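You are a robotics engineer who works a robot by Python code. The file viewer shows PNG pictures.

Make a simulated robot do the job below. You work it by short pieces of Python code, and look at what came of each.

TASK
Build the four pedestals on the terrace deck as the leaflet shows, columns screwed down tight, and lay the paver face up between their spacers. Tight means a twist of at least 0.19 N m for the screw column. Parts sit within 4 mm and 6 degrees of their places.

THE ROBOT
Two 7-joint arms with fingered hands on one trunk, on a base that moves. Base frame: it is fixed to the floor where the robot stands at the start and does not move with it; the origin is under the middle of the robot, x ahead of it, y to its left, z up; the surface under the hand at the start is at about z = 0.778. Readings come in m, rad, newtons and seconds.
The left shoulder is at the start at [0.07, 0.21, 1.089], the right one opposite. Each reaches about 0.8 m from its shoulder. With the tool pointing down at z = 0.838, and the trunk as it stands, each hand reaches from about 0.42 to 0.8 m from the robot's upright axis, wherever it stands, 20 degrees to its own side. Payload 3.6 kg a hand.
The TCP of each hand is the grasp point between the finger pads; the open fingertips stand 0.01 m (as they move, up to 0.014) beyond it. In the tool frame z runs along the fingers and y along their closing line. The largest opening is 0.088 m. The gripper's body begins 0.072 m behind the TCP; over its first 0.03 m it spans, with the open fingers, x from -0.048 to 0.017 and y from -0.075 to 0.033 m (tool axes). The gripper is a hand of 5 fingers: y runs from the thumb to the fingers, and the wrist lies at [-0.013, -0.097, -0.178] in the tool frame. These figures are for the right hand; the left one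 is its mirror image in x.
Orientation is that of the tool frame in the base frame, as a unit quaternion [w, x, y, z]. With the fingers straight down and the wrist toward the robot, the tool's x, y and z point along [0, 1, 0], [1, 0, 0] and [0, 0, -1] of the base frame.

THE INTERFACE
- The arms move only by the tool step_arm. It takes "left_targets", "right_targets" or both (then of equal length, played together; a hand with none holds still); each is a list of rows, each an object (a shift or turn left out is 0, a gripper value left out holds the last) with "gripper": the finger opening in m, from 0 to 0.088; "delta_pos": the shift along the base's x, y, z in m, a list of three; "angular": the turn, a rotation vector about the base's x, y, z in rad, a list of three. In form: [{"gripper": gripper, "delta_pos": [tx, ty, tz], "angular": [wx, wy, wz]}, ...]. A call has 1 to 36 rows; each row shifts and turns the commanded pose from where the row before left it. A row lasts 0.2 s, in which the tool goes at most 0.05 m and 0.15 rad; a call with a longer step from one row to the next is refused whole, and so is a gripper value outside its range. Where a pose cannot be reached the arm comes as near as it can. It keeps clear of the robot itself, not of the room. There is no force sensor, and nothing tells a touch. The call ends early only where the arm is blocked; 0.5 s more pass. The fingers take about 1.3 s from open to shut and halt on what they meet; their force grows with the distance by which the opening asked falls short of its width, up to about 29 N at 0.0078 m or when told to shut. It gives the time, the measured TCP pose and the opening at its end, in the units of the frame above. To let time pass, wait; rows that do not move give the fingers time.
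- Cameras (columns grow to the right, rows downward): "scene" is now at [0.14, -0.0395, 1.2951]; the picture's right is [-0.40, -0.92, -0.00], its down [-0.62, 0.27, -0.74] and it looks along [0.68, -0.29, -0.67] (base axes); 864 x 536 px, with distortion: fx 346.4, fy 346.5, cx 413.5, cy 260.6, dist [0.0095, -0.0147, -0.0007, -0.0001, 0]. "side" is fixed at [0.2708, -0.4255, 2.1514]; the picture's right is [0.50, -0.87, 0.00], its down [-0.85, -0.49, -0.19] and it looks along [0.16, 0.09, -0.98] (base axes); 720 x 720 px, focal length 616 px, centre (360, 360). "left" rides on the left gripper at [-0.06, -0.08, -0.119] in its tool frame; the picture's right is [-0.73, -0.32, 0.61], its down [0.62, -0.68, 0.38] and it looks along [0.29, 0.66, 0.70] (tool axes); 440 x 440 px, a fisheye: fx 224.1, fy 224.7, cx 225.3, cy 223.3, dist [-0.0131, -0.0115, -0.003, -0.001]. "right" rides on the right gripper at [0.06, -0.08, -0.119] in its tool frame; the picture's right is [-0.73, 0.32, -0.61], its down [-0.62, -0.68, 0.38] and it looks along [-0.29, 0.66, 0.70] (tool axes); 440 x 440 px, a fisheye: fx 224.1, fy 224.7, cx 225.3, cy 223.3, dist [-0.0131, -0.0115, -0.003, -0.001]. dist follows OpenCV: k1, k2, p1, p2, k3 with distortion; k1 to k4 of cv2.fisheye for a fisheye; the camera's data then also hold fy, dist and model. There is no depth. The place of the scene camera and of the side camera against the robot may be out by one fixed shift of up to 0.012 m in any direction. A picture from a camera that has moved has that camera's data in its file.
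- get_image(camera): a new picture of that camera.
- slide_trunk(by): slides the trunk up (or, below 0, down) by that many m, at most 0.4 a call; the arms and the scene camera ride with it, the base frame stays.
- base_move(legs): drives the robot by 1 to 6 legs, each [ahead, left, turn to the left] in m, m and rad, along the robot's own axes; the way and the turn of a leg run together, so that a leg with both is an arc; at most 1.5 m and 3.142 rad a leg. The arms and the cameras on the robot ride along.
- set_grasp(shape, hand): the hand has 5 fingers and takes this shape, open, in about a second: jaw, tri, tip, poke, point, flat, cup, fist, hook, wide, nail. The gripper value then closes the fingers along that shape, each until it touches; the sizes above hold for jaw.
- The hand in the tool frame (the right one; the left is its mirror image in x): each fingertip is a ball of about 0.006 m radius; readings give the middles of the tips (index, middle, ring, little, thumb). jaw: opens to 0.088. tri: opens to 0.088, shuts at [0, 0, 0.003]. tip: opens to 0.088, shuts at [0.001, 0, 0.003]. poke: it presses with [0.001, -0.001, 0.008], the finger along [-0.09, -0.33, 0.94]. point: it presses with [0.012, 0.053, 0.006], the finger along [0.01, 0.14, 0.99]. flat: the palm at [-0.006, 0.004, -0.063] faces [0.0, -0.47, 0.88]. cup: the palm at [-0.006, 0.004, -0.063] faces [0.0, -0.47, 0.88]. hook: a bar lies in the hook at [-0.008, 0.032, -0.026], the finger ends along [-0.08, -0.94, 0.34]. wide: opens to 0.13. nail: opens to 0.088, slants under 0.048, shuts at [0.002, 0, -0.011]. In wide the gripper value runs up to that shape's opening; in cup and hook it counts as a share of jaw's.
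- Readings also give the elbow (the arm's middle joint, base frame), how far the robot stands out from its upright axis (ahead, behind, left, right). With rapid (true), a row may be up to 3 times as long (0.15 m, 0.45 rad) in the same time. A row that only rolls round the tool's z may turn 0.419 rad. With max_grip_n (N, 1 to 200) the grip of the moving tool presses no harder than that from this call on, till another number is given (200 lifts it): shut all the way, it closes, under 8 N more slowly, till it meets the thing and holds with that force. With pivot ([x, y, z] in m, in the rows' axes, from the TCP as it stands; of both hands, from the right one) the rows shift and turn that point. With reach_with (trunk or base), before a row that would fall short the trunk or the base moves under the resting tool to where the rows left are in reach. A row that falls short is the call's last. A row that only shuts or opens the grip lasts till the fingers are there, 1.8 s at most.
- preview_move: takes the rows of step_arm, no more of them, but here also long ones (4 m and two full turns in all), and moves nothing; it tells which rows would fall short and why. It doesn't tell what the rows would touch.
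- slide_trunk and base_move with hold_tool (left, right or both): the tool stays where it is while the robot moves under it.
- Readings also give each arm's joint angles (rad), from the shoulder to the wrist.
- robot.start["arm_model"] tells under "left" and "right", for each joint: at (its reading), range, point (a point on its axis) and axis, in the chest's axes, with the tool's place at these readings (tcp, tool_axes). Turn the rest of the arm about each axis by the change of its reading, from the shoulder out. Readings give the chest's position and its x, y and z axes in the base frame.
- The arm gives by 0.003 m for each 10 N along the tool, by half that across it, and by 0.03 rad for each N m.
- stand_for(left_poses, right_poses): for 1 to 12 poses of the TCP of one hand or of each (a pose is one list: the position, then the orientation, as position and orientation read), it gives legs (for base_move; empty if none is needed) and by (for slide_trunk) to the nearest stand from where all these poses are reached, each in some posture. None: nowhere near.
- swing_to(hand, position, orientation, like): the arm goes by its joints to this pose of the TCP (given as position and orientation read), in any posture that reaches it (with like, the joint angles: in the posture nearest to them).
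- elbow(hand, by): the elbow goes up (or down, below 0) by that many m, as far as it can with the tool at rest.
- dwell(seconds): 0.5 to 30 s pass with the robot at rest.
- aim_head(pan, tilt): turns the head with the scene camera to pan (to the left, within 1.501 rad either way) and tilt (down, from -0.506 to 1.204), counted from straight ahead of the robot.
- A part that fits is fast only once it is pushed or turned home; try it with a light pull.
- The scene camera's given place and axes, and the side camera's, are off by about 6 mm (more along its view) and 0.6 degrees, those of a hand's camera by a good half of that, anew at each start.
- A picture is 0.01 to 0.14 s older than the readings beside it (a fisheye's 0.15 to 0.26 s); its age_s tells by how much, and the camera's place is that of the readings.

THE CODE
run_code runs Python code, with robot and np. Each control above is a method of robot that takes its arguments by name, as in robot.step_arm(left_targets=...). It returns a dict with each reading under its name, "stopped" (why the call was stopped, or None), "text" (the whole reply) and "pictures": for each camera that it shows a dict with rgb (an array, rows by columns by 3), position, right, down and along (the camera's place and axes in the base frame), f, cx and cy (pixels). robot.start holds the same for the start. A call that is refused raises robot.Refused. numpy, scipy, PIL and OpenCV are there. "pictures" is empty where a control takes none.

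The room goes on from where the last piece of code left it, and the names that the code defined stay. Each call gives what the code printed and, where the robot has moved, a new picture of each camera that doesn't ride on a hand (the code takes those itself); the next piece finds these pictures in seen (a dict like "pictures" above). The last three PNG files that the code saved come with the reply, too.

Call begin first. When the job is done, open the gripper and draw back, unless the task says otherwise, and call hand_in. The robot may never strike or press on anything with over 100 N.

Request:
begin()

```text
The code runs in /workdir/runs/start0.
clock: 0.0
left_position: [0.5175, -0.0101, 1.1753]
left_orientation: [-0.001, 0.708, 0.707, -0.001]
left_grip_width: 0.0879
left_shape: jaw
left_fingertips: [[-0.0047, 0.0495, 0.0029], [0.0084, 0.0502, 0.0035], [0.0225, 0.0497, -0.0004], [0.0354, 0.0472, -0.0165], [0.0, -0.0499, 0.0008]]
left_joint angles: [2.379, 0.253, -1.792, 1.464, 1.749, -1.41, 1.18]
left_elbow: [0.2841, 0.2602, 1.3073]
right_position: [0.3388, -0.4178, 0.9906]
right_orientation: [-0.001, 0.707, 0.707, 0.0]
right_grip_width: 0.0877
right_shape: jaw
right_fingertips: [[0.0049, 0.0491, 0.0018], [-0.0092, 0.0503, 0.0031], [-0.0234, 0.0502, 0.0001], [-0.0364, 0.0479, -0.0159], [-0.0004, -0.0497, 0.0012]]
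right_joint angles: [-1.056, 1.166, 1.517, 2.332, 1.489, -1.41, 0.361]
right_elbow: [-0.0084, -0.504, 1.0433]
trunk travel left (down, up): [-0.625, 0.315]
robot x, y, heading: [0.0025, 0.0011, 0.003]
stands out: [0.581, 0.267, 0.327, 0.565]
chest position: [0.0014, -0.0006, 1.0897]
chest axes: [[1.0, 0.0, -0.0009], [0.0, 1.0, 0.0008], [0.0009, -0.0008, 1.0]]
head pan, tilt: [-0.408, 0.735]
at 0 s; pictures: scene, side
```

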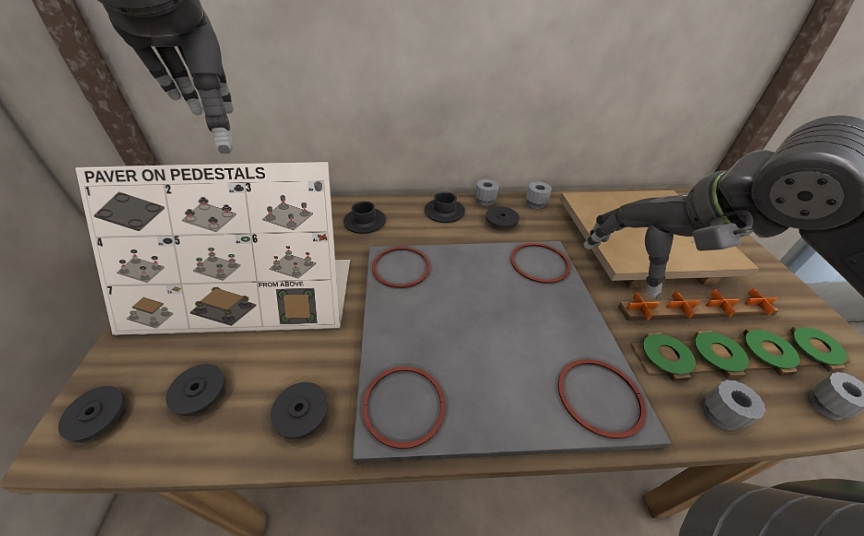

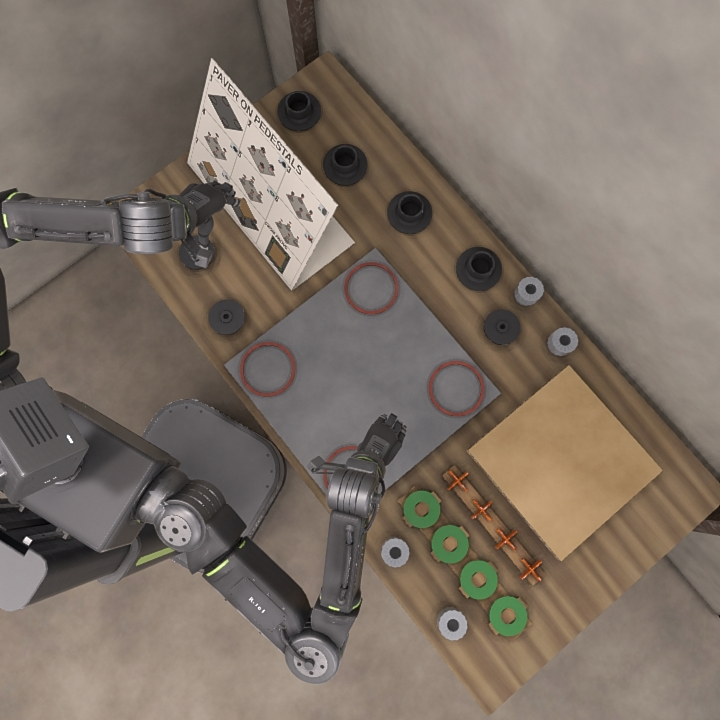

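```python
from PIL import Image
import cv2, time, json
print(robot.start.keys())
p = robot.start['pictures']
for k,v in p.items():
    print(k, {kk:(vv if kk!='rgb' else vv.shape) for kk,vv in v.items()})
sc = p['scene']['rgb']
Image.fromarray(sc[150:345,65:360]).resize((295*5,195*5),Image.LANCZOS).save('leaf.png')
sd = p['side']['rgb']
Image.fromarray(sd).resize((1440,1440),Image.LANCZOS).save('side.png')
print(json.dumps(robot.start['arm_model'],default=lambda o:np.asarray(o).tolist()))
```

```text
dict_keys(['stopped', 'text', 'clock', 'left_position', 'left_orientation', 'left_grip_width', 'left_shape', 'left_fingertips', 'left_joint angles', 'left_elbow', 'right_position', 'right_orientation', 'right_grip_width', 'right_shape', 'right_fingertips', 'right_joint angles', 'right_elbow', 'trunk travel left (down, up)', 'robot x, y, heading', 'stands out', 'chest position', 'chest axes', 'head pan, tilt', 'pictures', 'arm_model'])
scene {'position': array([ 0.14  , -0.0395,  1.2951]), 'right': array([-3.977e-01, -9.175e-01, -4.000e-04]), 'down': array([-0.616 ,  0.2673, -0.741 ]), 'along': array([ 0.68  , -0.2944, -0.6715]), 'f': 346.4, 'cx': 413.5, 'cy': 260.6, 'fy': 346.5, 'dist': array([ 0.0095, -0.0147, -0.0007, -0.0001,  0.    ]), 'model': 'radial', 'age_s': 0.093, 'rgb': (536, 864, 3)}
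right {'position': array([ 0.258 , -0.3571,  1.1111]), 'right': array([ 0.3233, -0.7268,  0.6061]), 'down': array([-0.6811, -0.6233, -0.3842]), 'along': array([ 0.657 , -0.2885, -0.6965]), 'f': 224.1, 'cx': 225.3, 'cy': 223.3, 'fy': 224.7, 'dist': array([-0.0131, -0.0115, -0.003 , -0.001 ]), 'model': 'fisheye', 'age_s': 0.26, 'rgb': (440, 440, 3)}
left {'position': array([ 0.4379, -0.0685,  1.2946]), 'right': array([-0.3241, -0.7253, -0.6073]), 'down': array([-0.6818,  0.6242, -0.3815]), 'along': array([ 0.6559,  0.2903, -0.6968]), 'f': 224.1, 'cx': 225.3, 'cy': 223.3, 'fy': 224.7, 'dist': array([-0.0131, -0.0115, -0.003 , -0.001 ]), 'model': 'fisheye', 'age_s': 0.212, 'rgb': (440, 440, 3)}
side {'position': array([ 0.2708, -0.4255,  2.1514]), 'right': array([ 0.5006, -0.8657,  0.    ]), 'down': array([-0.8503, -0.4918, -0.1875]), 'along': array([ 0.1623,  0.0939, -0.9823]), 'f': 615.7, 'cx': 360.0, 'cy': 360.0, 'age_s': 0.074, 'rgb': (720, 720, 3)}
{"left": {"at": [2.37819, 0.25307, -1.79245, 1.46468, 1.74795, -1.41005, 1.18019], "range": [[-1.15192, 2.96706], [-0.40143, 2.56563], [-2.56563, 2.56563], [0.03491, 2.51327], [-2.86234, 2.86234], [-1.41372, 1.41372], [-3.00197, 3.00197]], "point": [[0.069, 0.1432, -0.0001], [0.069, 0.2112, -0.0001], [0.1305, 0.2343, 0.0643], [0.2837, 0.2606, 0.2153], [0.339, 0.1858, 0.2447], [0.4176, 0.0051, 0.2644], [0.4507, 0.005, 0.2205]], "axis": [[0.0, -1.0, 0.0008], [-0.7231, 0.0006, 0.6907], [-0.6687, -0.2509, -0.6999], [0.6674, 0.2123, -0.7138], [-0.3967, 0.9126, -0.0994], [-0.738, -0.3815, -0.5566], [-0.6023, 0.0005, 0.7983]], "slides": [false, false, false, false, false, false, false], "tcp": [0.5145, -0.0077, 0.0867], "tool_axes": [[-0.0002, 1.0, -0.0008], [1.0, 0.0002, 0.0006], [0.0006, -0.0008, -1.0]]}, "right": {"at": [-1.05558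, 1.16588, 1.51756, 2.33159, 1.48807, -1.40988, 0.36111], "range": [[-1.15192, 2.96706], [-0.40143, 2.56563], [-2.56563, 2.56563], [0.03491, 2.51327], [-2.86234, 2.86234], [-1.41372, 1.41372], [-3.00197, 3.00197]], "point": [[0.069, -0.1415, 0.0001], [0.069, -0.2094, 0.0002], [0.0375, -0.294, -0.0176], [-0.0121, -0.5029, -0.0474], [0.0749, -0.4976, -0.0034], [0.2399, -0.4285, 0.0814], [0.2731, -0.4285, 0.0376]], "axis": [[0.0, -1.0, 0.0008], [-0.4936, 0.0007, 0.8697], [-0.3427, -0.9193, -0.1937], [-0.4503, -0.0203, 0.8926], [0.8334, 0.3491, 0.4284], [0.282, -0.9353, 0.2136], [0.6026, -0.0005, -0.7981]], "slides": [false, false, false, false, false, false, false], "tcp": [0.337, -0.416, -0.0963], "tool_axes": [[-0.0001, 1.0, -0.0007], [1.0, 0.0001, 0.0009], [0.0009, -0.0007, -1.0]]}}
at 0 s; pictures: leaf.png, side.png
```

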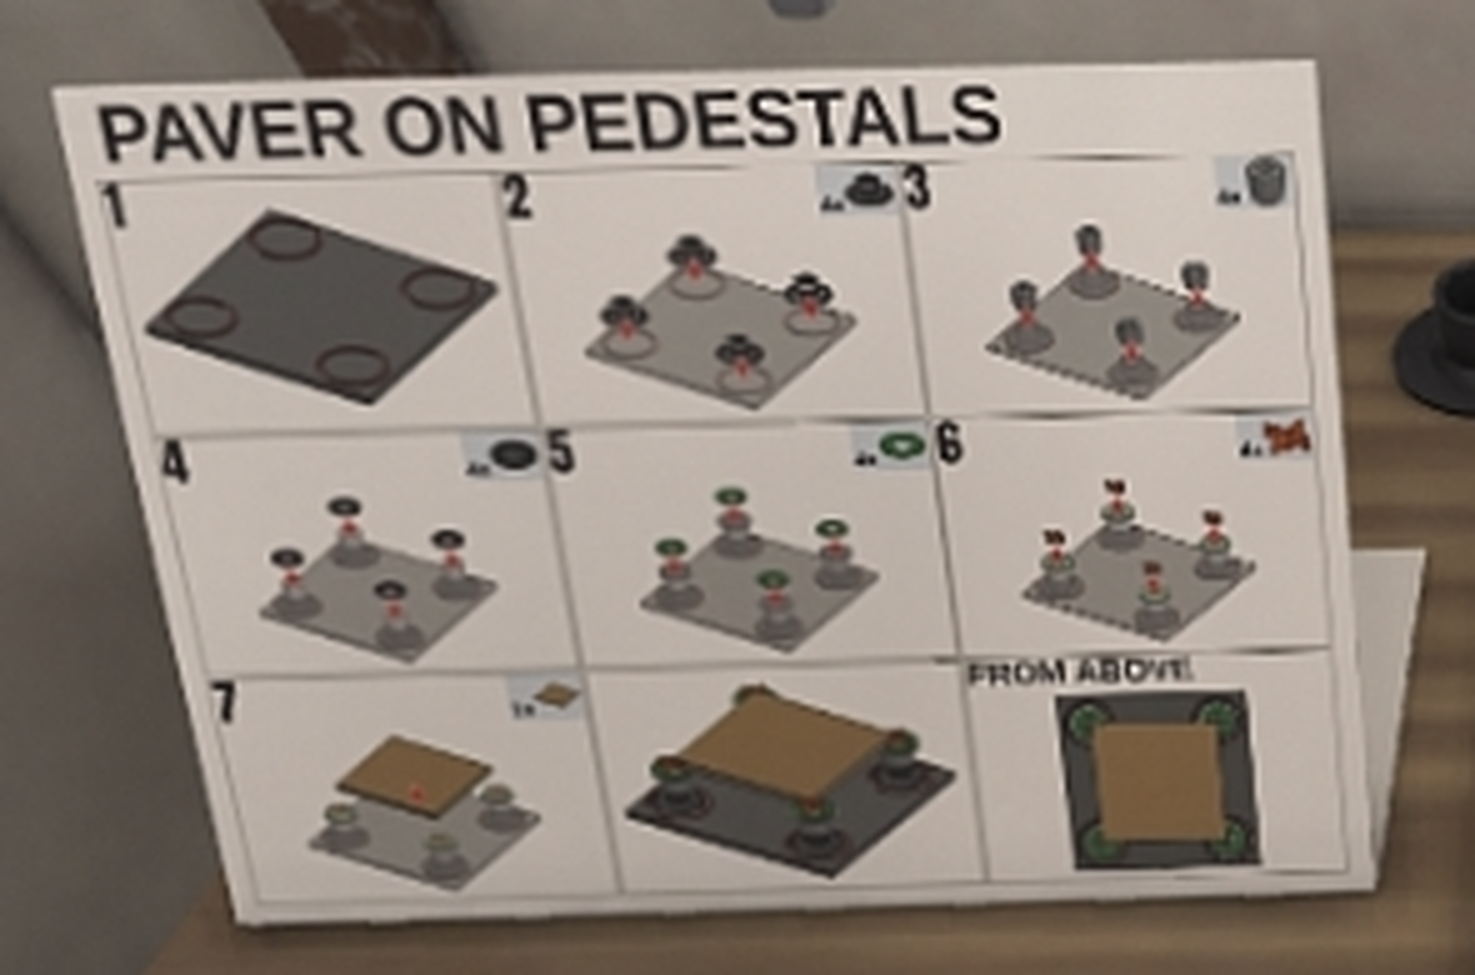

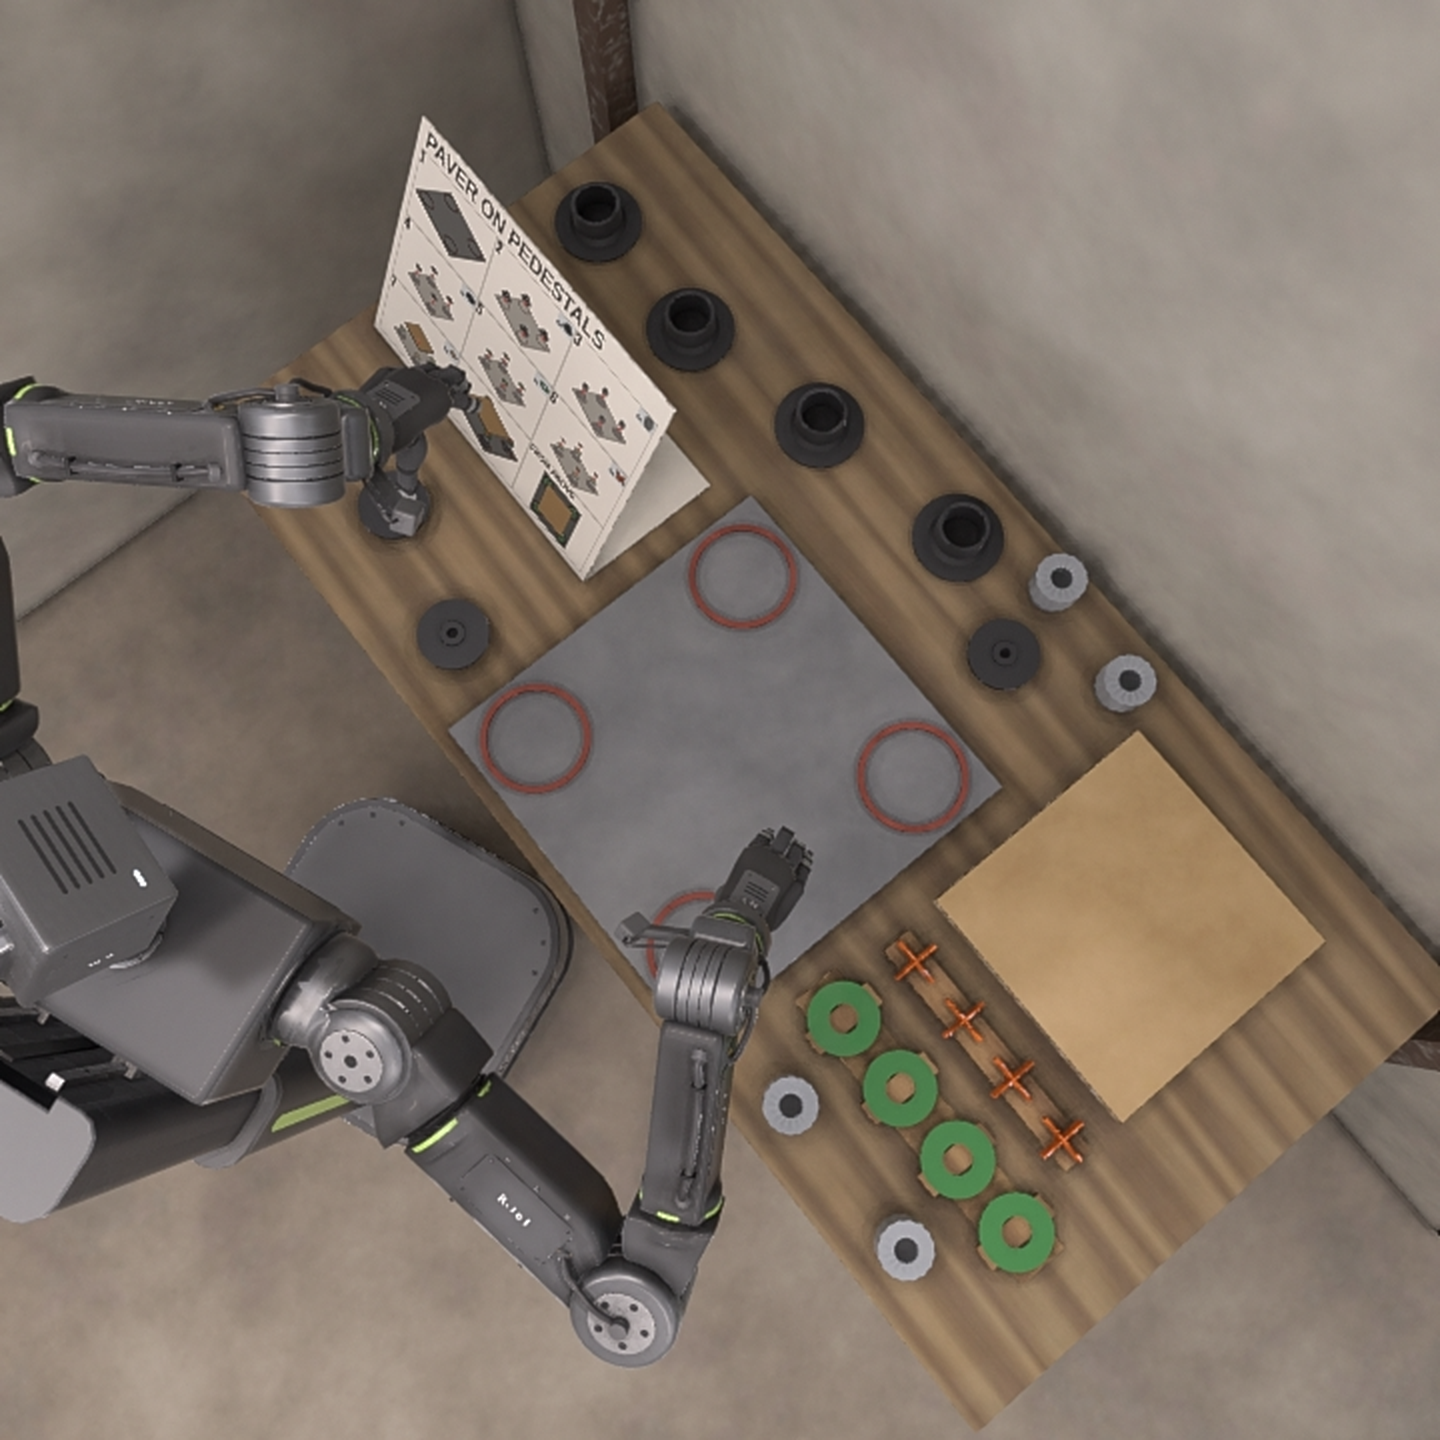

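```python
from scipy.spatial.transform import Rotation as Rot
from PIL import ImageDraw
np.set_printoptions(precision=4,suppress=True,linewidth=160)
def camR(c):
    M=np.stack([c['right'],c['down'],c['along']],1).astype(float)
    u,s,vt=np.linalg.svd(M); return u@vt
def proj(c,P):
    P=np.asarray(P,float); sh=P.shape[:-1]; P=P.reshape(-1,3)
    X=(P-np.asarray(c['position']))@camR(c)
    fy=c.get('fy',c['f']); m=c.get('model')
    if m=='fisheye':
        r=np.hypot(X[:,0],X[:,1]); th=np.arctan2(r,X[:,2]); k=c['dist']
        td=th*(1+k[0]*th**2+k[1]*th**4+k[2]*th**6+k[3]*th**8)
        td=np.where(th>1.45,td+10*(th-1.45),td)
        s=td/np.maximum(r,1e-12); x=X[:,0]*s; y=X[:,1]*s
    else:
        z=np.where(X[:,2]>1e-4,X[:,2],1e-4)
        x=X[:,0]/z; y=X[:,1]/z
        if m=='radial':
            k1,k2,p1,p2,k3=c['dist']; r2=np.minimum(x*x+y*y,2.6); f=1+k1*r2+k2*r2**2+k3*r2**3
            x,y=x*f+2*p1*x*y+p2*(r2+2*x*x), y*f+p1*(r2+2*y*y)+2*p2*x*y
    return np.stack([x*c['f']+c['cx'],y*fy+c['cy']],1).reshape(*sh,2)
def ray(c,uv):
    uv=np.asarray(uv,float); sh=uv.shape[:-1]; uv=uv.reshape(-1,2)
    fy=c.get('fy',c['f']); m=c.get('model')
    x=(uv[:,0]-c['cx'])/c['f']; y=(uv[:,1]-c['cy'])/fy
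    if m=='fisheye':
        td=np.hypot(x,y); th=td.copy(); k=c['dist']
        for i in range(30): th=td/(1+k[0]*th**2+k[1]*th**4+k[2]*th**6+k[3]*th**8)
        s=np.sin(th)/np.maximum(td,1e-12); d=np.stack([x*s,y*s,np.cos(th)],1)
    else:
        if m=='radial':
            k1,k2,p1,p2,k3=c['dist']; x0,y0=x.copy(),y.copy()
            for i in range(30):
                r2=x*x+y*y; f=1+k1*r2+k2*r2**2+k3*r2**3
                x,y=(x0-(2*p1*x*y+p2*(r2+2*x*x)))/f,(y0-(p1*(r2+2*y*y)+2*p2*x*y))/f
        d=np.stack([x,y,np.ones_like(x)],1); d/=np.linalg.norm(d,axis=1,keepdims=True)
    return (d@camR(c).T).reshape(*sh,3)
def bp(c,uv,z):
    d=ray(c,uv); o=np.asarray(c['position']); t=(z-o[2])/d[...,2]
    return o+d*t[...,None]
def tri(obs):
    A=np.zeros((3,3)); b=np.zeros(3)
    for c,uv in obs:
        d=ray(c,uv); M=np.eye(3)-np.outer(d,d); A+=M; b+=M@np.asarray(c['position'])
    P=np.linalg.solve(A,b)
    return P,[np.round(proj(c,P)-uv,1) for c,uv in obs]
def ortho(c,ctr,half,z,res=0.001,yaw=0.0,grid=None,halfy=None):
    # picture: up = +x (turned by yaw), left = +y
    hy=halfy or half
    n=int(round(2*half/res)); m=int(round(2*hy/res))
    a=half-(np.arange(n)+.5)*res; b=hy-(np.arange(m)+.5)*res
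    A,B=np.meshgrid(a,b,indexing='ij'); cs,sn=np.cos(yaw),np.sin(yaw)
    P=np.stack([ctr[0]+A*cs-B*sn,ctr[1]+A*sn+B*cs,np.full_like(A,z)],-1)
    uv=proj(c,P).astype(np.float32)
    im=cv2.remap(np.ascontiguousarray(c['rgb']),uv[...,0],uv[...,1],cv2.INTER_CUBIC)
    if grid:
        ov=im.copy()
        for k in range(-int(half/grid),int(half/grid)+1):
            r=int(round((half-k*grid)/res)); cv2.line(ov,(0,r),(m,r),(0,255,255) if k else (255,255,0),1)
        for k in range(-int(hy/grid),int(hy/grid)+1):
            r=int(round((hy-k*grid)/res)); cv2.line(ov,(r,0),(r,n),(0,255,255) if k else (255,255,0),1)
        im=cv2.addWeighted(im,0.7,ov,0.3,0)
    return im
def save(im,name): Image.fromarray(np.ascontiguousarray(im)).save(name)
def crop(c,u0,v0,u1,v1,s,name=None,gamma=1.0):
    im=c['rgb'][v0:v1,u0:u1]
    if gamma!=1: im=(255*(im/255.)**gamma).astype(np.uint8)
    im=np.array(Image.fromarray(im).resize((int((u1-u0)*s),int((v1-v0)*s)),Image.LANCZOS))
    if name: save(im,name)
    return im
S0=p['scene']; D0=p['side']
for nm,a,b in [('deckFL',(370,246),(375.5,248)),('deckFR',(561,241),(500.5,393.5)),('deckNL',(354,457),(224.5,364)),('tableNL',(8,487),(122,201)),('paverFL',(562,193),(569.5,365.5)),('paver NL',(611,278),(468,451)),('paverNR',(759,269),(561,561)),('col1',(487,185),(531,289)),('col2',(539,187.5),(565,340)),('col3',(741,398),(395.5,552.5)),('head',(299,406),(226,316)),('head',(502.5,214.5),(502.5,326.5)),('shim1',(669,353),(422,509)),('sp1',(644,301),(458,480)),('base',(444,198),(482,264)),('base',(363,207),(411,208))]:
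    print(nm,*tri([(S0,np.array(a,float)),(D0,np.array(b,float))]))
save(ortho(D0,(0.55,-0.25),0.55,0.778,0.001,0,0.1,0.75),'o1.png')
crop(S0,560,170,864,450,4,'c1.png')
crop(S0,320,160,600,300,5,'c2.png',0.6)
```

```text
deckFL [ 0.747  -0.1923  0.7811] [array([-0.1, -0. ]), array([0. , 0.1])]
deckFR [ 0.5858 -0.6067  0.7835] [array([-1.2, -0.5]), array([0.1, 1.3])]
deckNL [ 0.3351 -0.031   0.7657] [array([-1.3, -0.6]), array([0.3, 0.8])]
tableNL [0.569  0.5052 0.6267] [array([17.1, -8.5]), array([-9.4, -1.3])]
paverFL [ 0.7088 -0.704   0.8204] [array([-0.8, -0.3]), array([0.1, 0.9])]
paver NL [ 0.4364 -0.6008  0.7993] [array([-0.5, -0.3]), array([-0. ,  0.5])]
paverNR [ 0.3279 -0.8729  0.818 ] [array([-2.6, -1.2]), array([-0.5,  2.2])]
col1 [ 0.8244 -0.5511  0.8176] [array([-0.4, -0.2]), array([0.1, 0.5])]
col2 [ 0.7566 -0.6698  0.8186] [array([-0.5, -0.2]), array([0.1, 0.6])]
col3 [ 0.171  -0.5672  0.8129] [array([-2.9, -2. ]), array([-0.7,  1.8])]
head [0.4326 0.0247 0.7759] [array([-0.3, -0.1]), array([0.1, 0.2])]
head [ 0.7243 -0.5383  0.7888] [array([-0.6, -0.2]), array([0.1, 0.7])]
shim1 [ 0.2765 -0.5769  0.7747] [array([-2.3, -1.4]), array([-0.4,  1.7])]
sp1 [ 0.3691 -0.6125  0.7965] [array([-1.8, -1. ]), array([-0.2,  1.5])]
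base [ 0.8283 -0.4261  0.8049] [array([0.4, 0.1]), array([-0.2, -0.4])]
base [ 0.8654 -0.2176  0.8089] [array([0.9, 0.3]), array([-0.5, -0.8])]
at 0 s; pictures: o1.png, c1.png, c2.png
```

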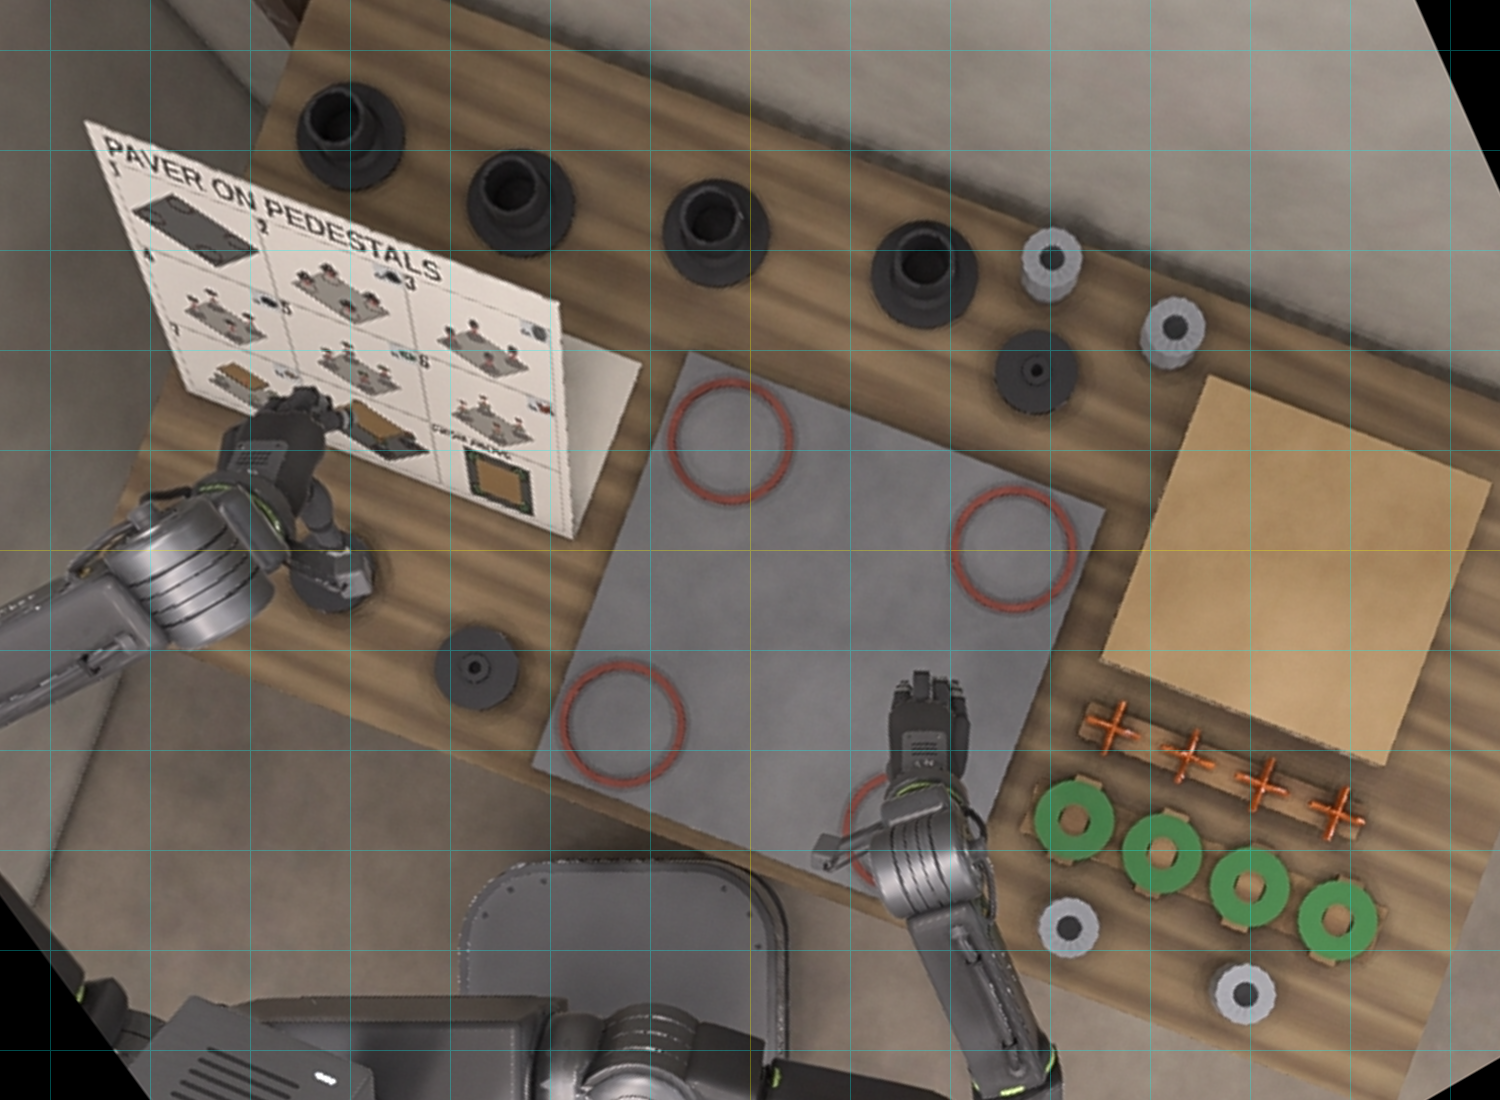

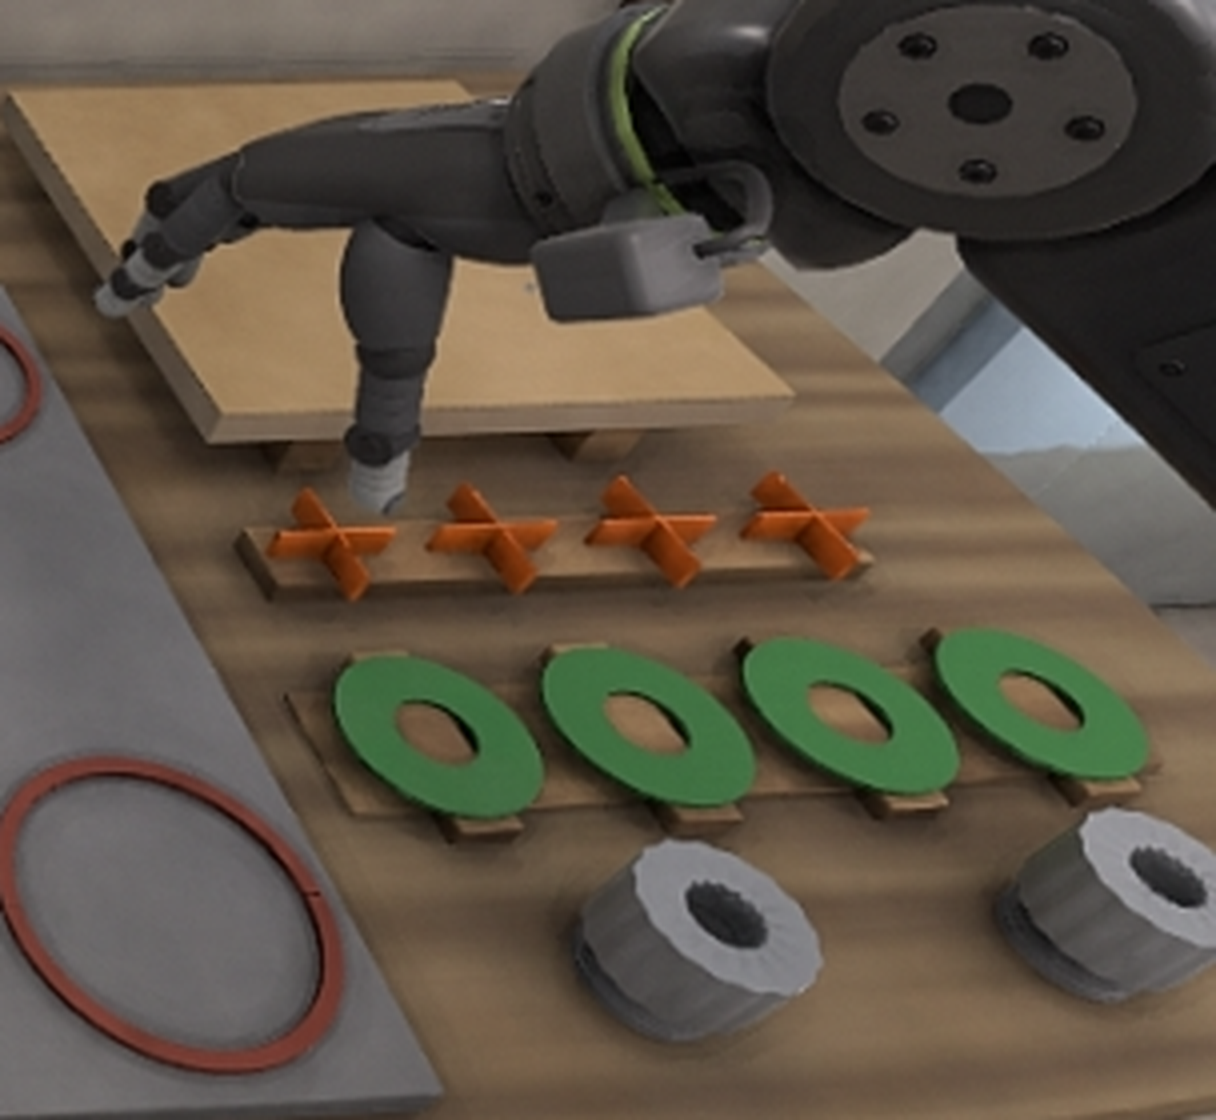

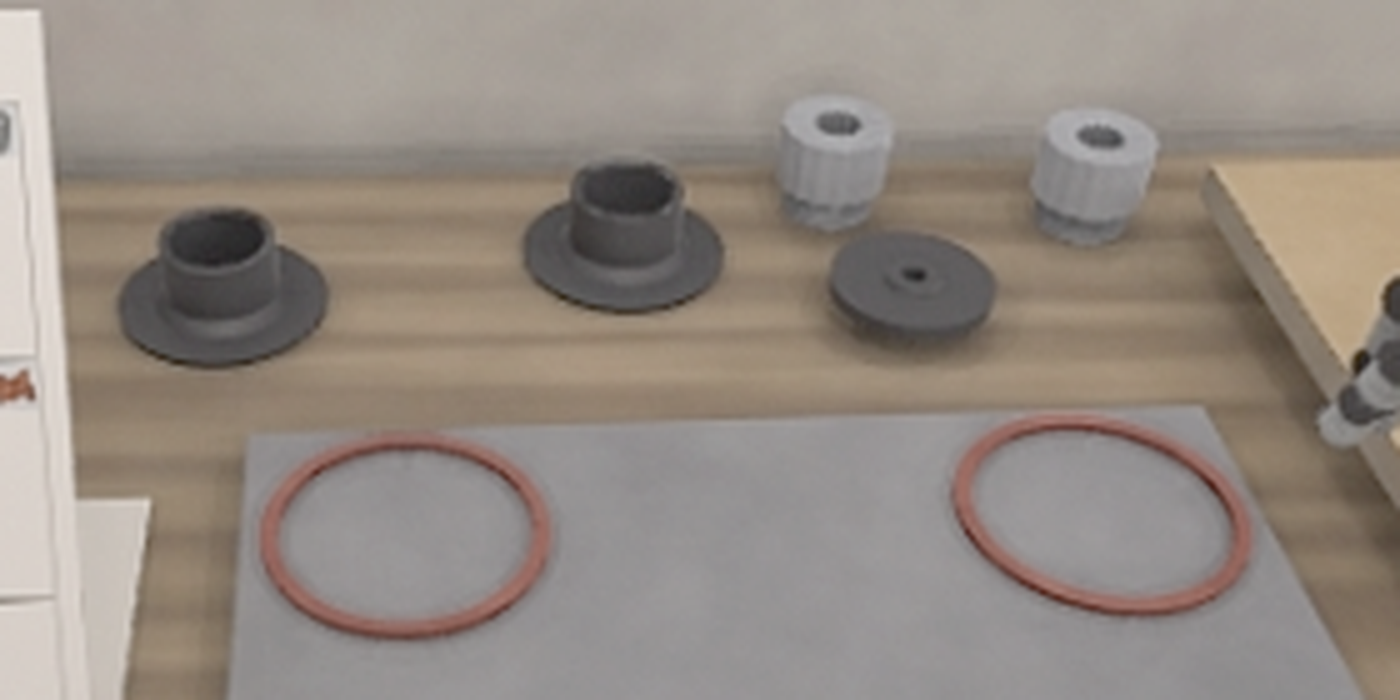

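```python
def grab(cam):
    r=robot.get_image(camera=cam); return r['pictures'][cam]
L0=grab('left'); R0=grab('right')
save(np.hstack([crop(L0,0,0,440,440,2),crop(R0,0,0,440,440,2)]),'h.png')
r=robot.aim_head(pan=0.7,tilt=0.75); A1=grab('scene')
r=robot.aim_head(pan=-1.2,tilt=0.75); A2=grab('scene')
save(np.vstack([A1['rgb'],A2['rgb']]),'room.png')
r=robot.aim_head(pan=0.2,tilt=0.55); print(r['text'])
```

```text
clock: 5.9
left_position: [0.5172, -0.0099, 1.1755]
left_orientation: [-0.002, 0.708, 0.707, 0.0]
left_grip_width: 0.0879
left_shape: jaw
left_fingertips: [[-0.0047, 0.0495, 0.0029], [0.0084, 0.0502, 0.0035], [0.0225, 0.0497, -0.0004], [0.0354, 0.0472, -0.0165], [0.0, -0.0499, 0.0008]]
left_joint angles: [2.379, 0.253, -1.792, 1.464, 1.749, -1.412, 1.18]
left_elbow: [0.2841, 0.2602, 1.3073]
right_position: [0.3388, -0.4177, 0.9908]
right_orientation: [-0.001, 0.707, 0.707, 0.0]
right_grip_width: 0.0877
right_shape: jaw
right_fingertips: [[0.0049, 0.0491, 0.0018], [-0.0092, 0.0503, 0.0031], [-0.0234, 0.0502, 0.0001], [-0.0364, 0.0479, -0.0159], [-0.0004, -0.0497, 0.0012]]
right_joint angles: [-1.054, 1.166, 1.517, 2.33, 1.489, -1.412, 0.361]
right_elbow: [-0.0084, -0.504, 1.0433]
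trunk travel left (down, up): [-0.625, 0.315]
robot x, y, heading: [0.0025, 0.0011, 0.003]
stands out: [0.58, 0.267, 0.327, 0.565]
chest position: [0.0014, -0.0006, 1.0897]
chest axes: [[1.0, 0.0, -0.0009], [0.0, 1.0, 0.0008], [0.0009, -0.0008, 1.0]]
head pan, tilt: [0.199, 0.552]
at 6 s; pictures: scene, side, h.png, room.png
```

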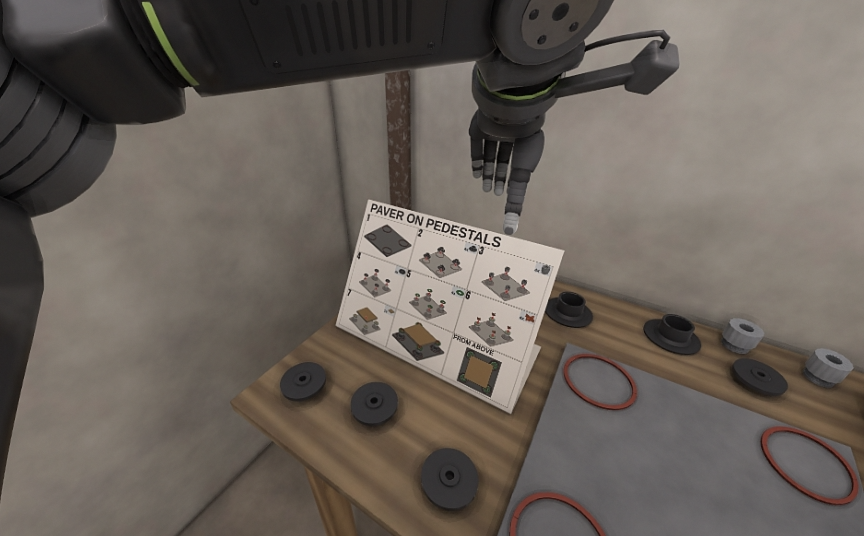

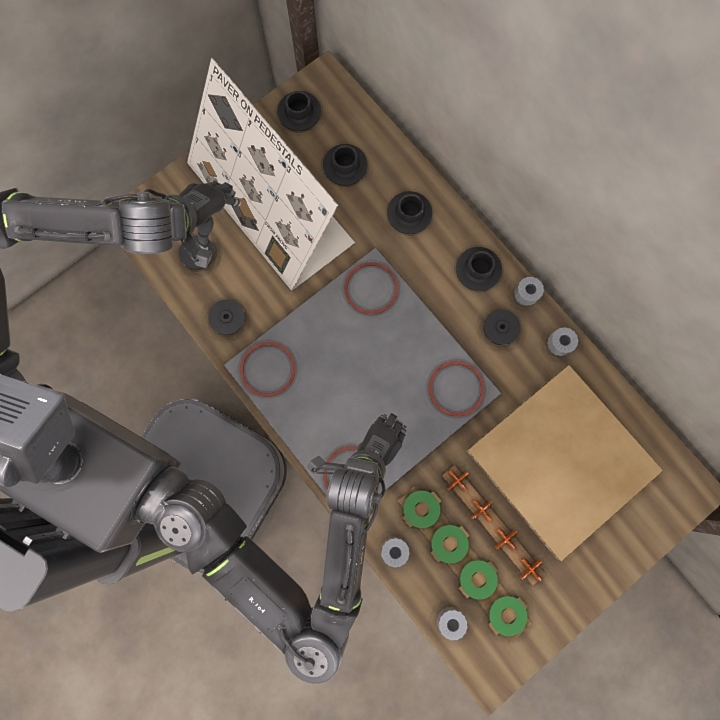

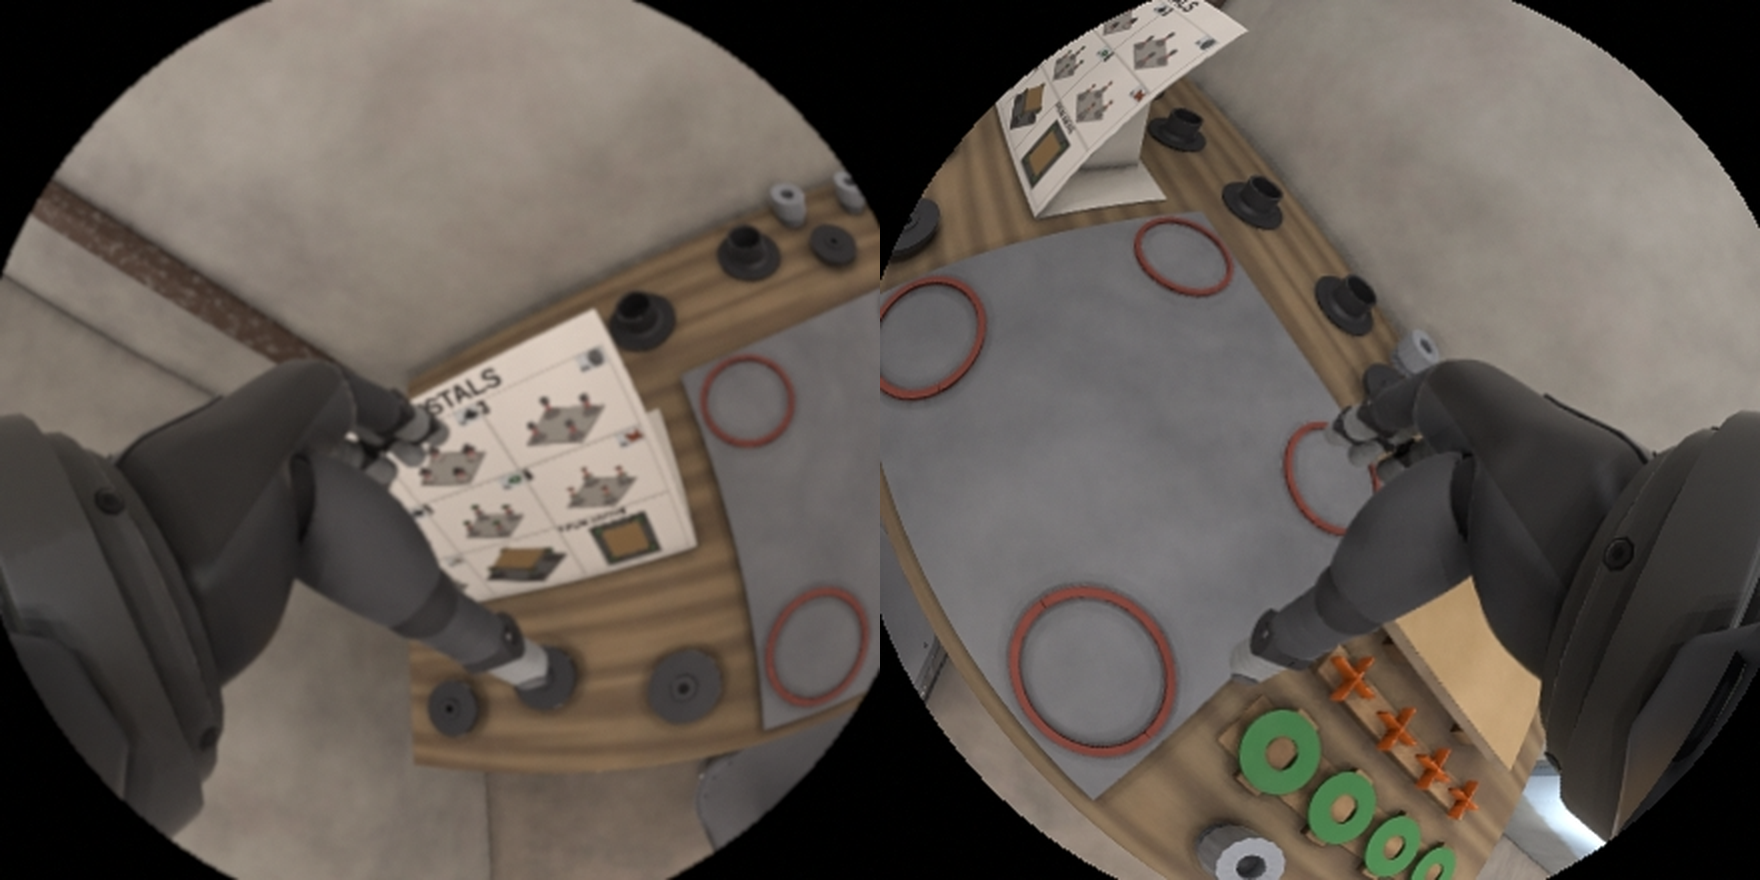

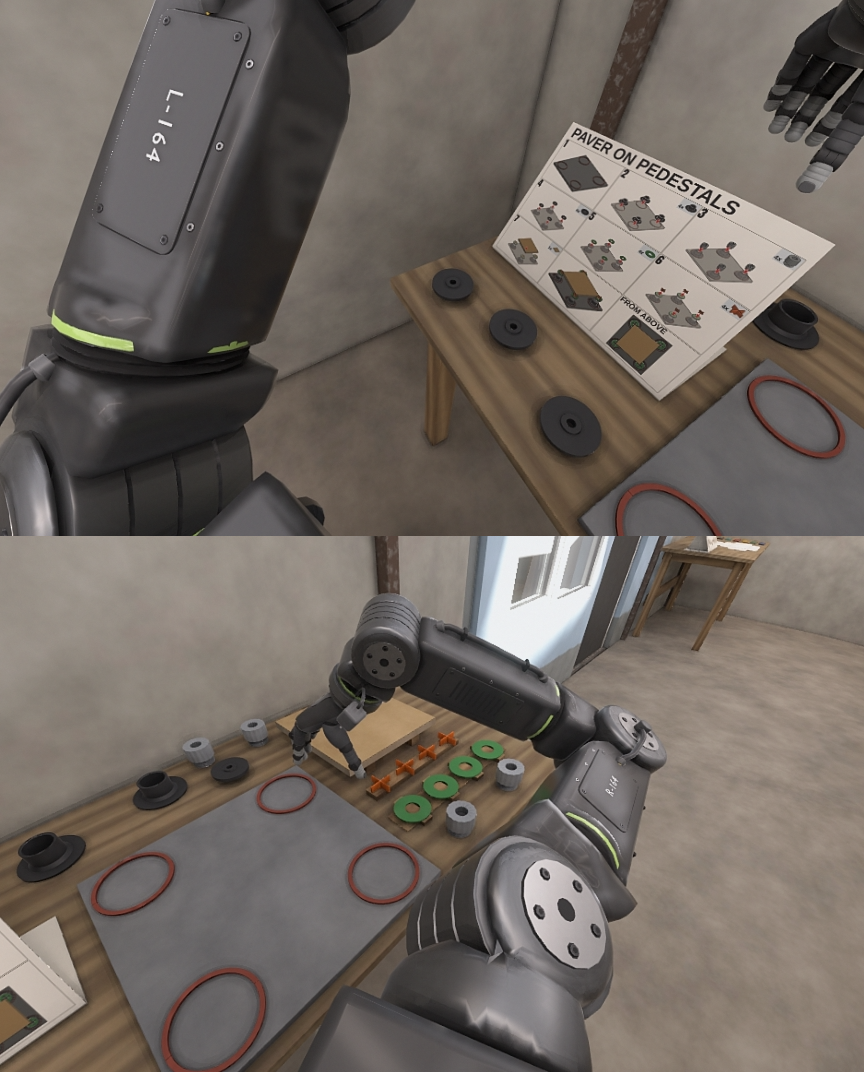

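```python
PSI=-0.370
RT=Rot.from_euler('z',PSI).as_matrix()
def toT(P): return np.asarray(P)@RT
def toB(P): return np.asarray(P)@RT.T
A3=seen['scene']
for nm,obs in [('leafTL',[(S0,(76,167.5)),(D0,(211.5,58)),(A3,(368.5,200)),(A1,(575,122))]),
 ('leafTR',[(S0,(328,162)),(D0,(338,205.5)),(A3,(564,250)),(A1,(835,244))]),
 ('leafBL',[(S0,(112.5,334)),(D0,(187.5,162.5)),(A3,(336,326))]),
 ('leafBR',[(S0,(340,327)),(D0,(292,289.5)),(A3,(511,414))]),
 ('leaf back R',[(S0,(350,260)),(D0,(355,242.5)),(A3,(540,346))]),
 ('tableNL',[(S0,(1,487)),(A3,(231,402)),(A1,(391,277))]),
 ]:
    P,e=tri([(c,np.array(u,float)) for c,u in obs]); print(nm,P,toT(P),e)
for nm,uv,z in [('tFL',(329,51),0.765),('tNR',(490,715),0.765),('tFR',(719,484),0.765),('wall floor',(10,310),0),('wall floor2',(108,248),0),('wallcorner',(275,85),0),('wallR',(670,568),0),('wallR2',(719,617),0)]:
    P=bp(D0,uv,z); print(nm,P,toT(P))
for uv in [(178,535),(270,444)]:
    P=bp(A3,uv,0); print(P,toT(P))
for uv in [(277,379),(405,333)]:
    P=bp(A1,uv,0); print(P,toT(P))
print('leg',toT(bp(A1,(436,443),0)))
ctr=toB([0.6,-0.05,0])
save(ortho(D0,ctr,0.45,0.775,0.001,PSI,0.1,0.8),'o1.png')
crop(A3,325,190,575,425,6,'leaf.png')
crop(A1,485,110,845,410,4.5,'leaf2.png')
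```

```text
leafTL [0.8493 0.2616 1.0261] [0.6972 0.551  1.0261] [array([ 2.4, -1.5]), array([-0.2,  0.5]), array([ 0.4, -0.9]), array([-2.9,  1. ])]
leafTR [ 0.7007 -0.1274  1.0241] [0.6993 0.1346 1.0241] [array([ 1.7, -0.4]), array([0.1, 0.8]), array([-0.4, -0.7]), array([-3.4, -1.1])]
leafBL [0.7146 0.3191 0.7621] [0.5509 0.5559 0.7621] [array([1.3, 0. ]), array([-0.1,  0.1]), array([-0.7, -0.5])]
leafBR [ 0.5649 -0.0718  0.7597] [0.5526 0.1373 0.7597] [array([0.2, 0.2]), array([0.4, 1.2]), array([-1.3, -1.7])]
leaf back R [ 0.7407 -0.1404  0.7619] [0.7414 0.1369 0.7619] [array([-0.1, -0.3]), array([0.2, 0.4]), array([-0.4, -0. ])]
tableNL [0.4827 0.425  0.7665] [0.2963 0.5708 0.7665] [array([-1.5, -2.4]), array([-0.3, -0.6]), array([-0.4,  2.4])]
tFL [1.1509 0.1743 0.765 ] [1.01   0.5787 0.765 ]
tNR [-0.0118 -0.899   0.765 ] [ 0.3141 -0.8425  0.765 ]
tFR [ 0.6554 -1.1185  0.765 ] [ 1.0155 -0.8059  0.765 ]
wall floor [0.1524 0.967  0.    ] [-0.2076  0.9566  0.    ]
wall floor2 [0.5251 0.7944 0.    ] [0.2023 0.9305 0.    ]
wallcorner [1.4033 0.6113 0.    ] [1.0873 1.0774 0.    ]
wallR [ 0.5323 -1.4709  0.    ] [ 1.0282 -1.1789  0.    ]
wallR2 [ 0.4722 -1.6754  0.    ] [ 1.0461 -1.3912  0.    ]
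[0.4689 0.8475 0.    ] [0.1307 0.9597 0.    ]
[0.8028 0.7213 0.    ] [0.4877 0.9628 0.    ]
[0.3039 0.927  0.    ] [-0.0519  0.9742  0.    ]
[0.7999 0.6786 0.    ] [0.5003 0.922  0.    ]
leg [0.3803 0.4614 0.    ]
at 6 s; pictures: o1.png, leaf.png, leaf2.png
```

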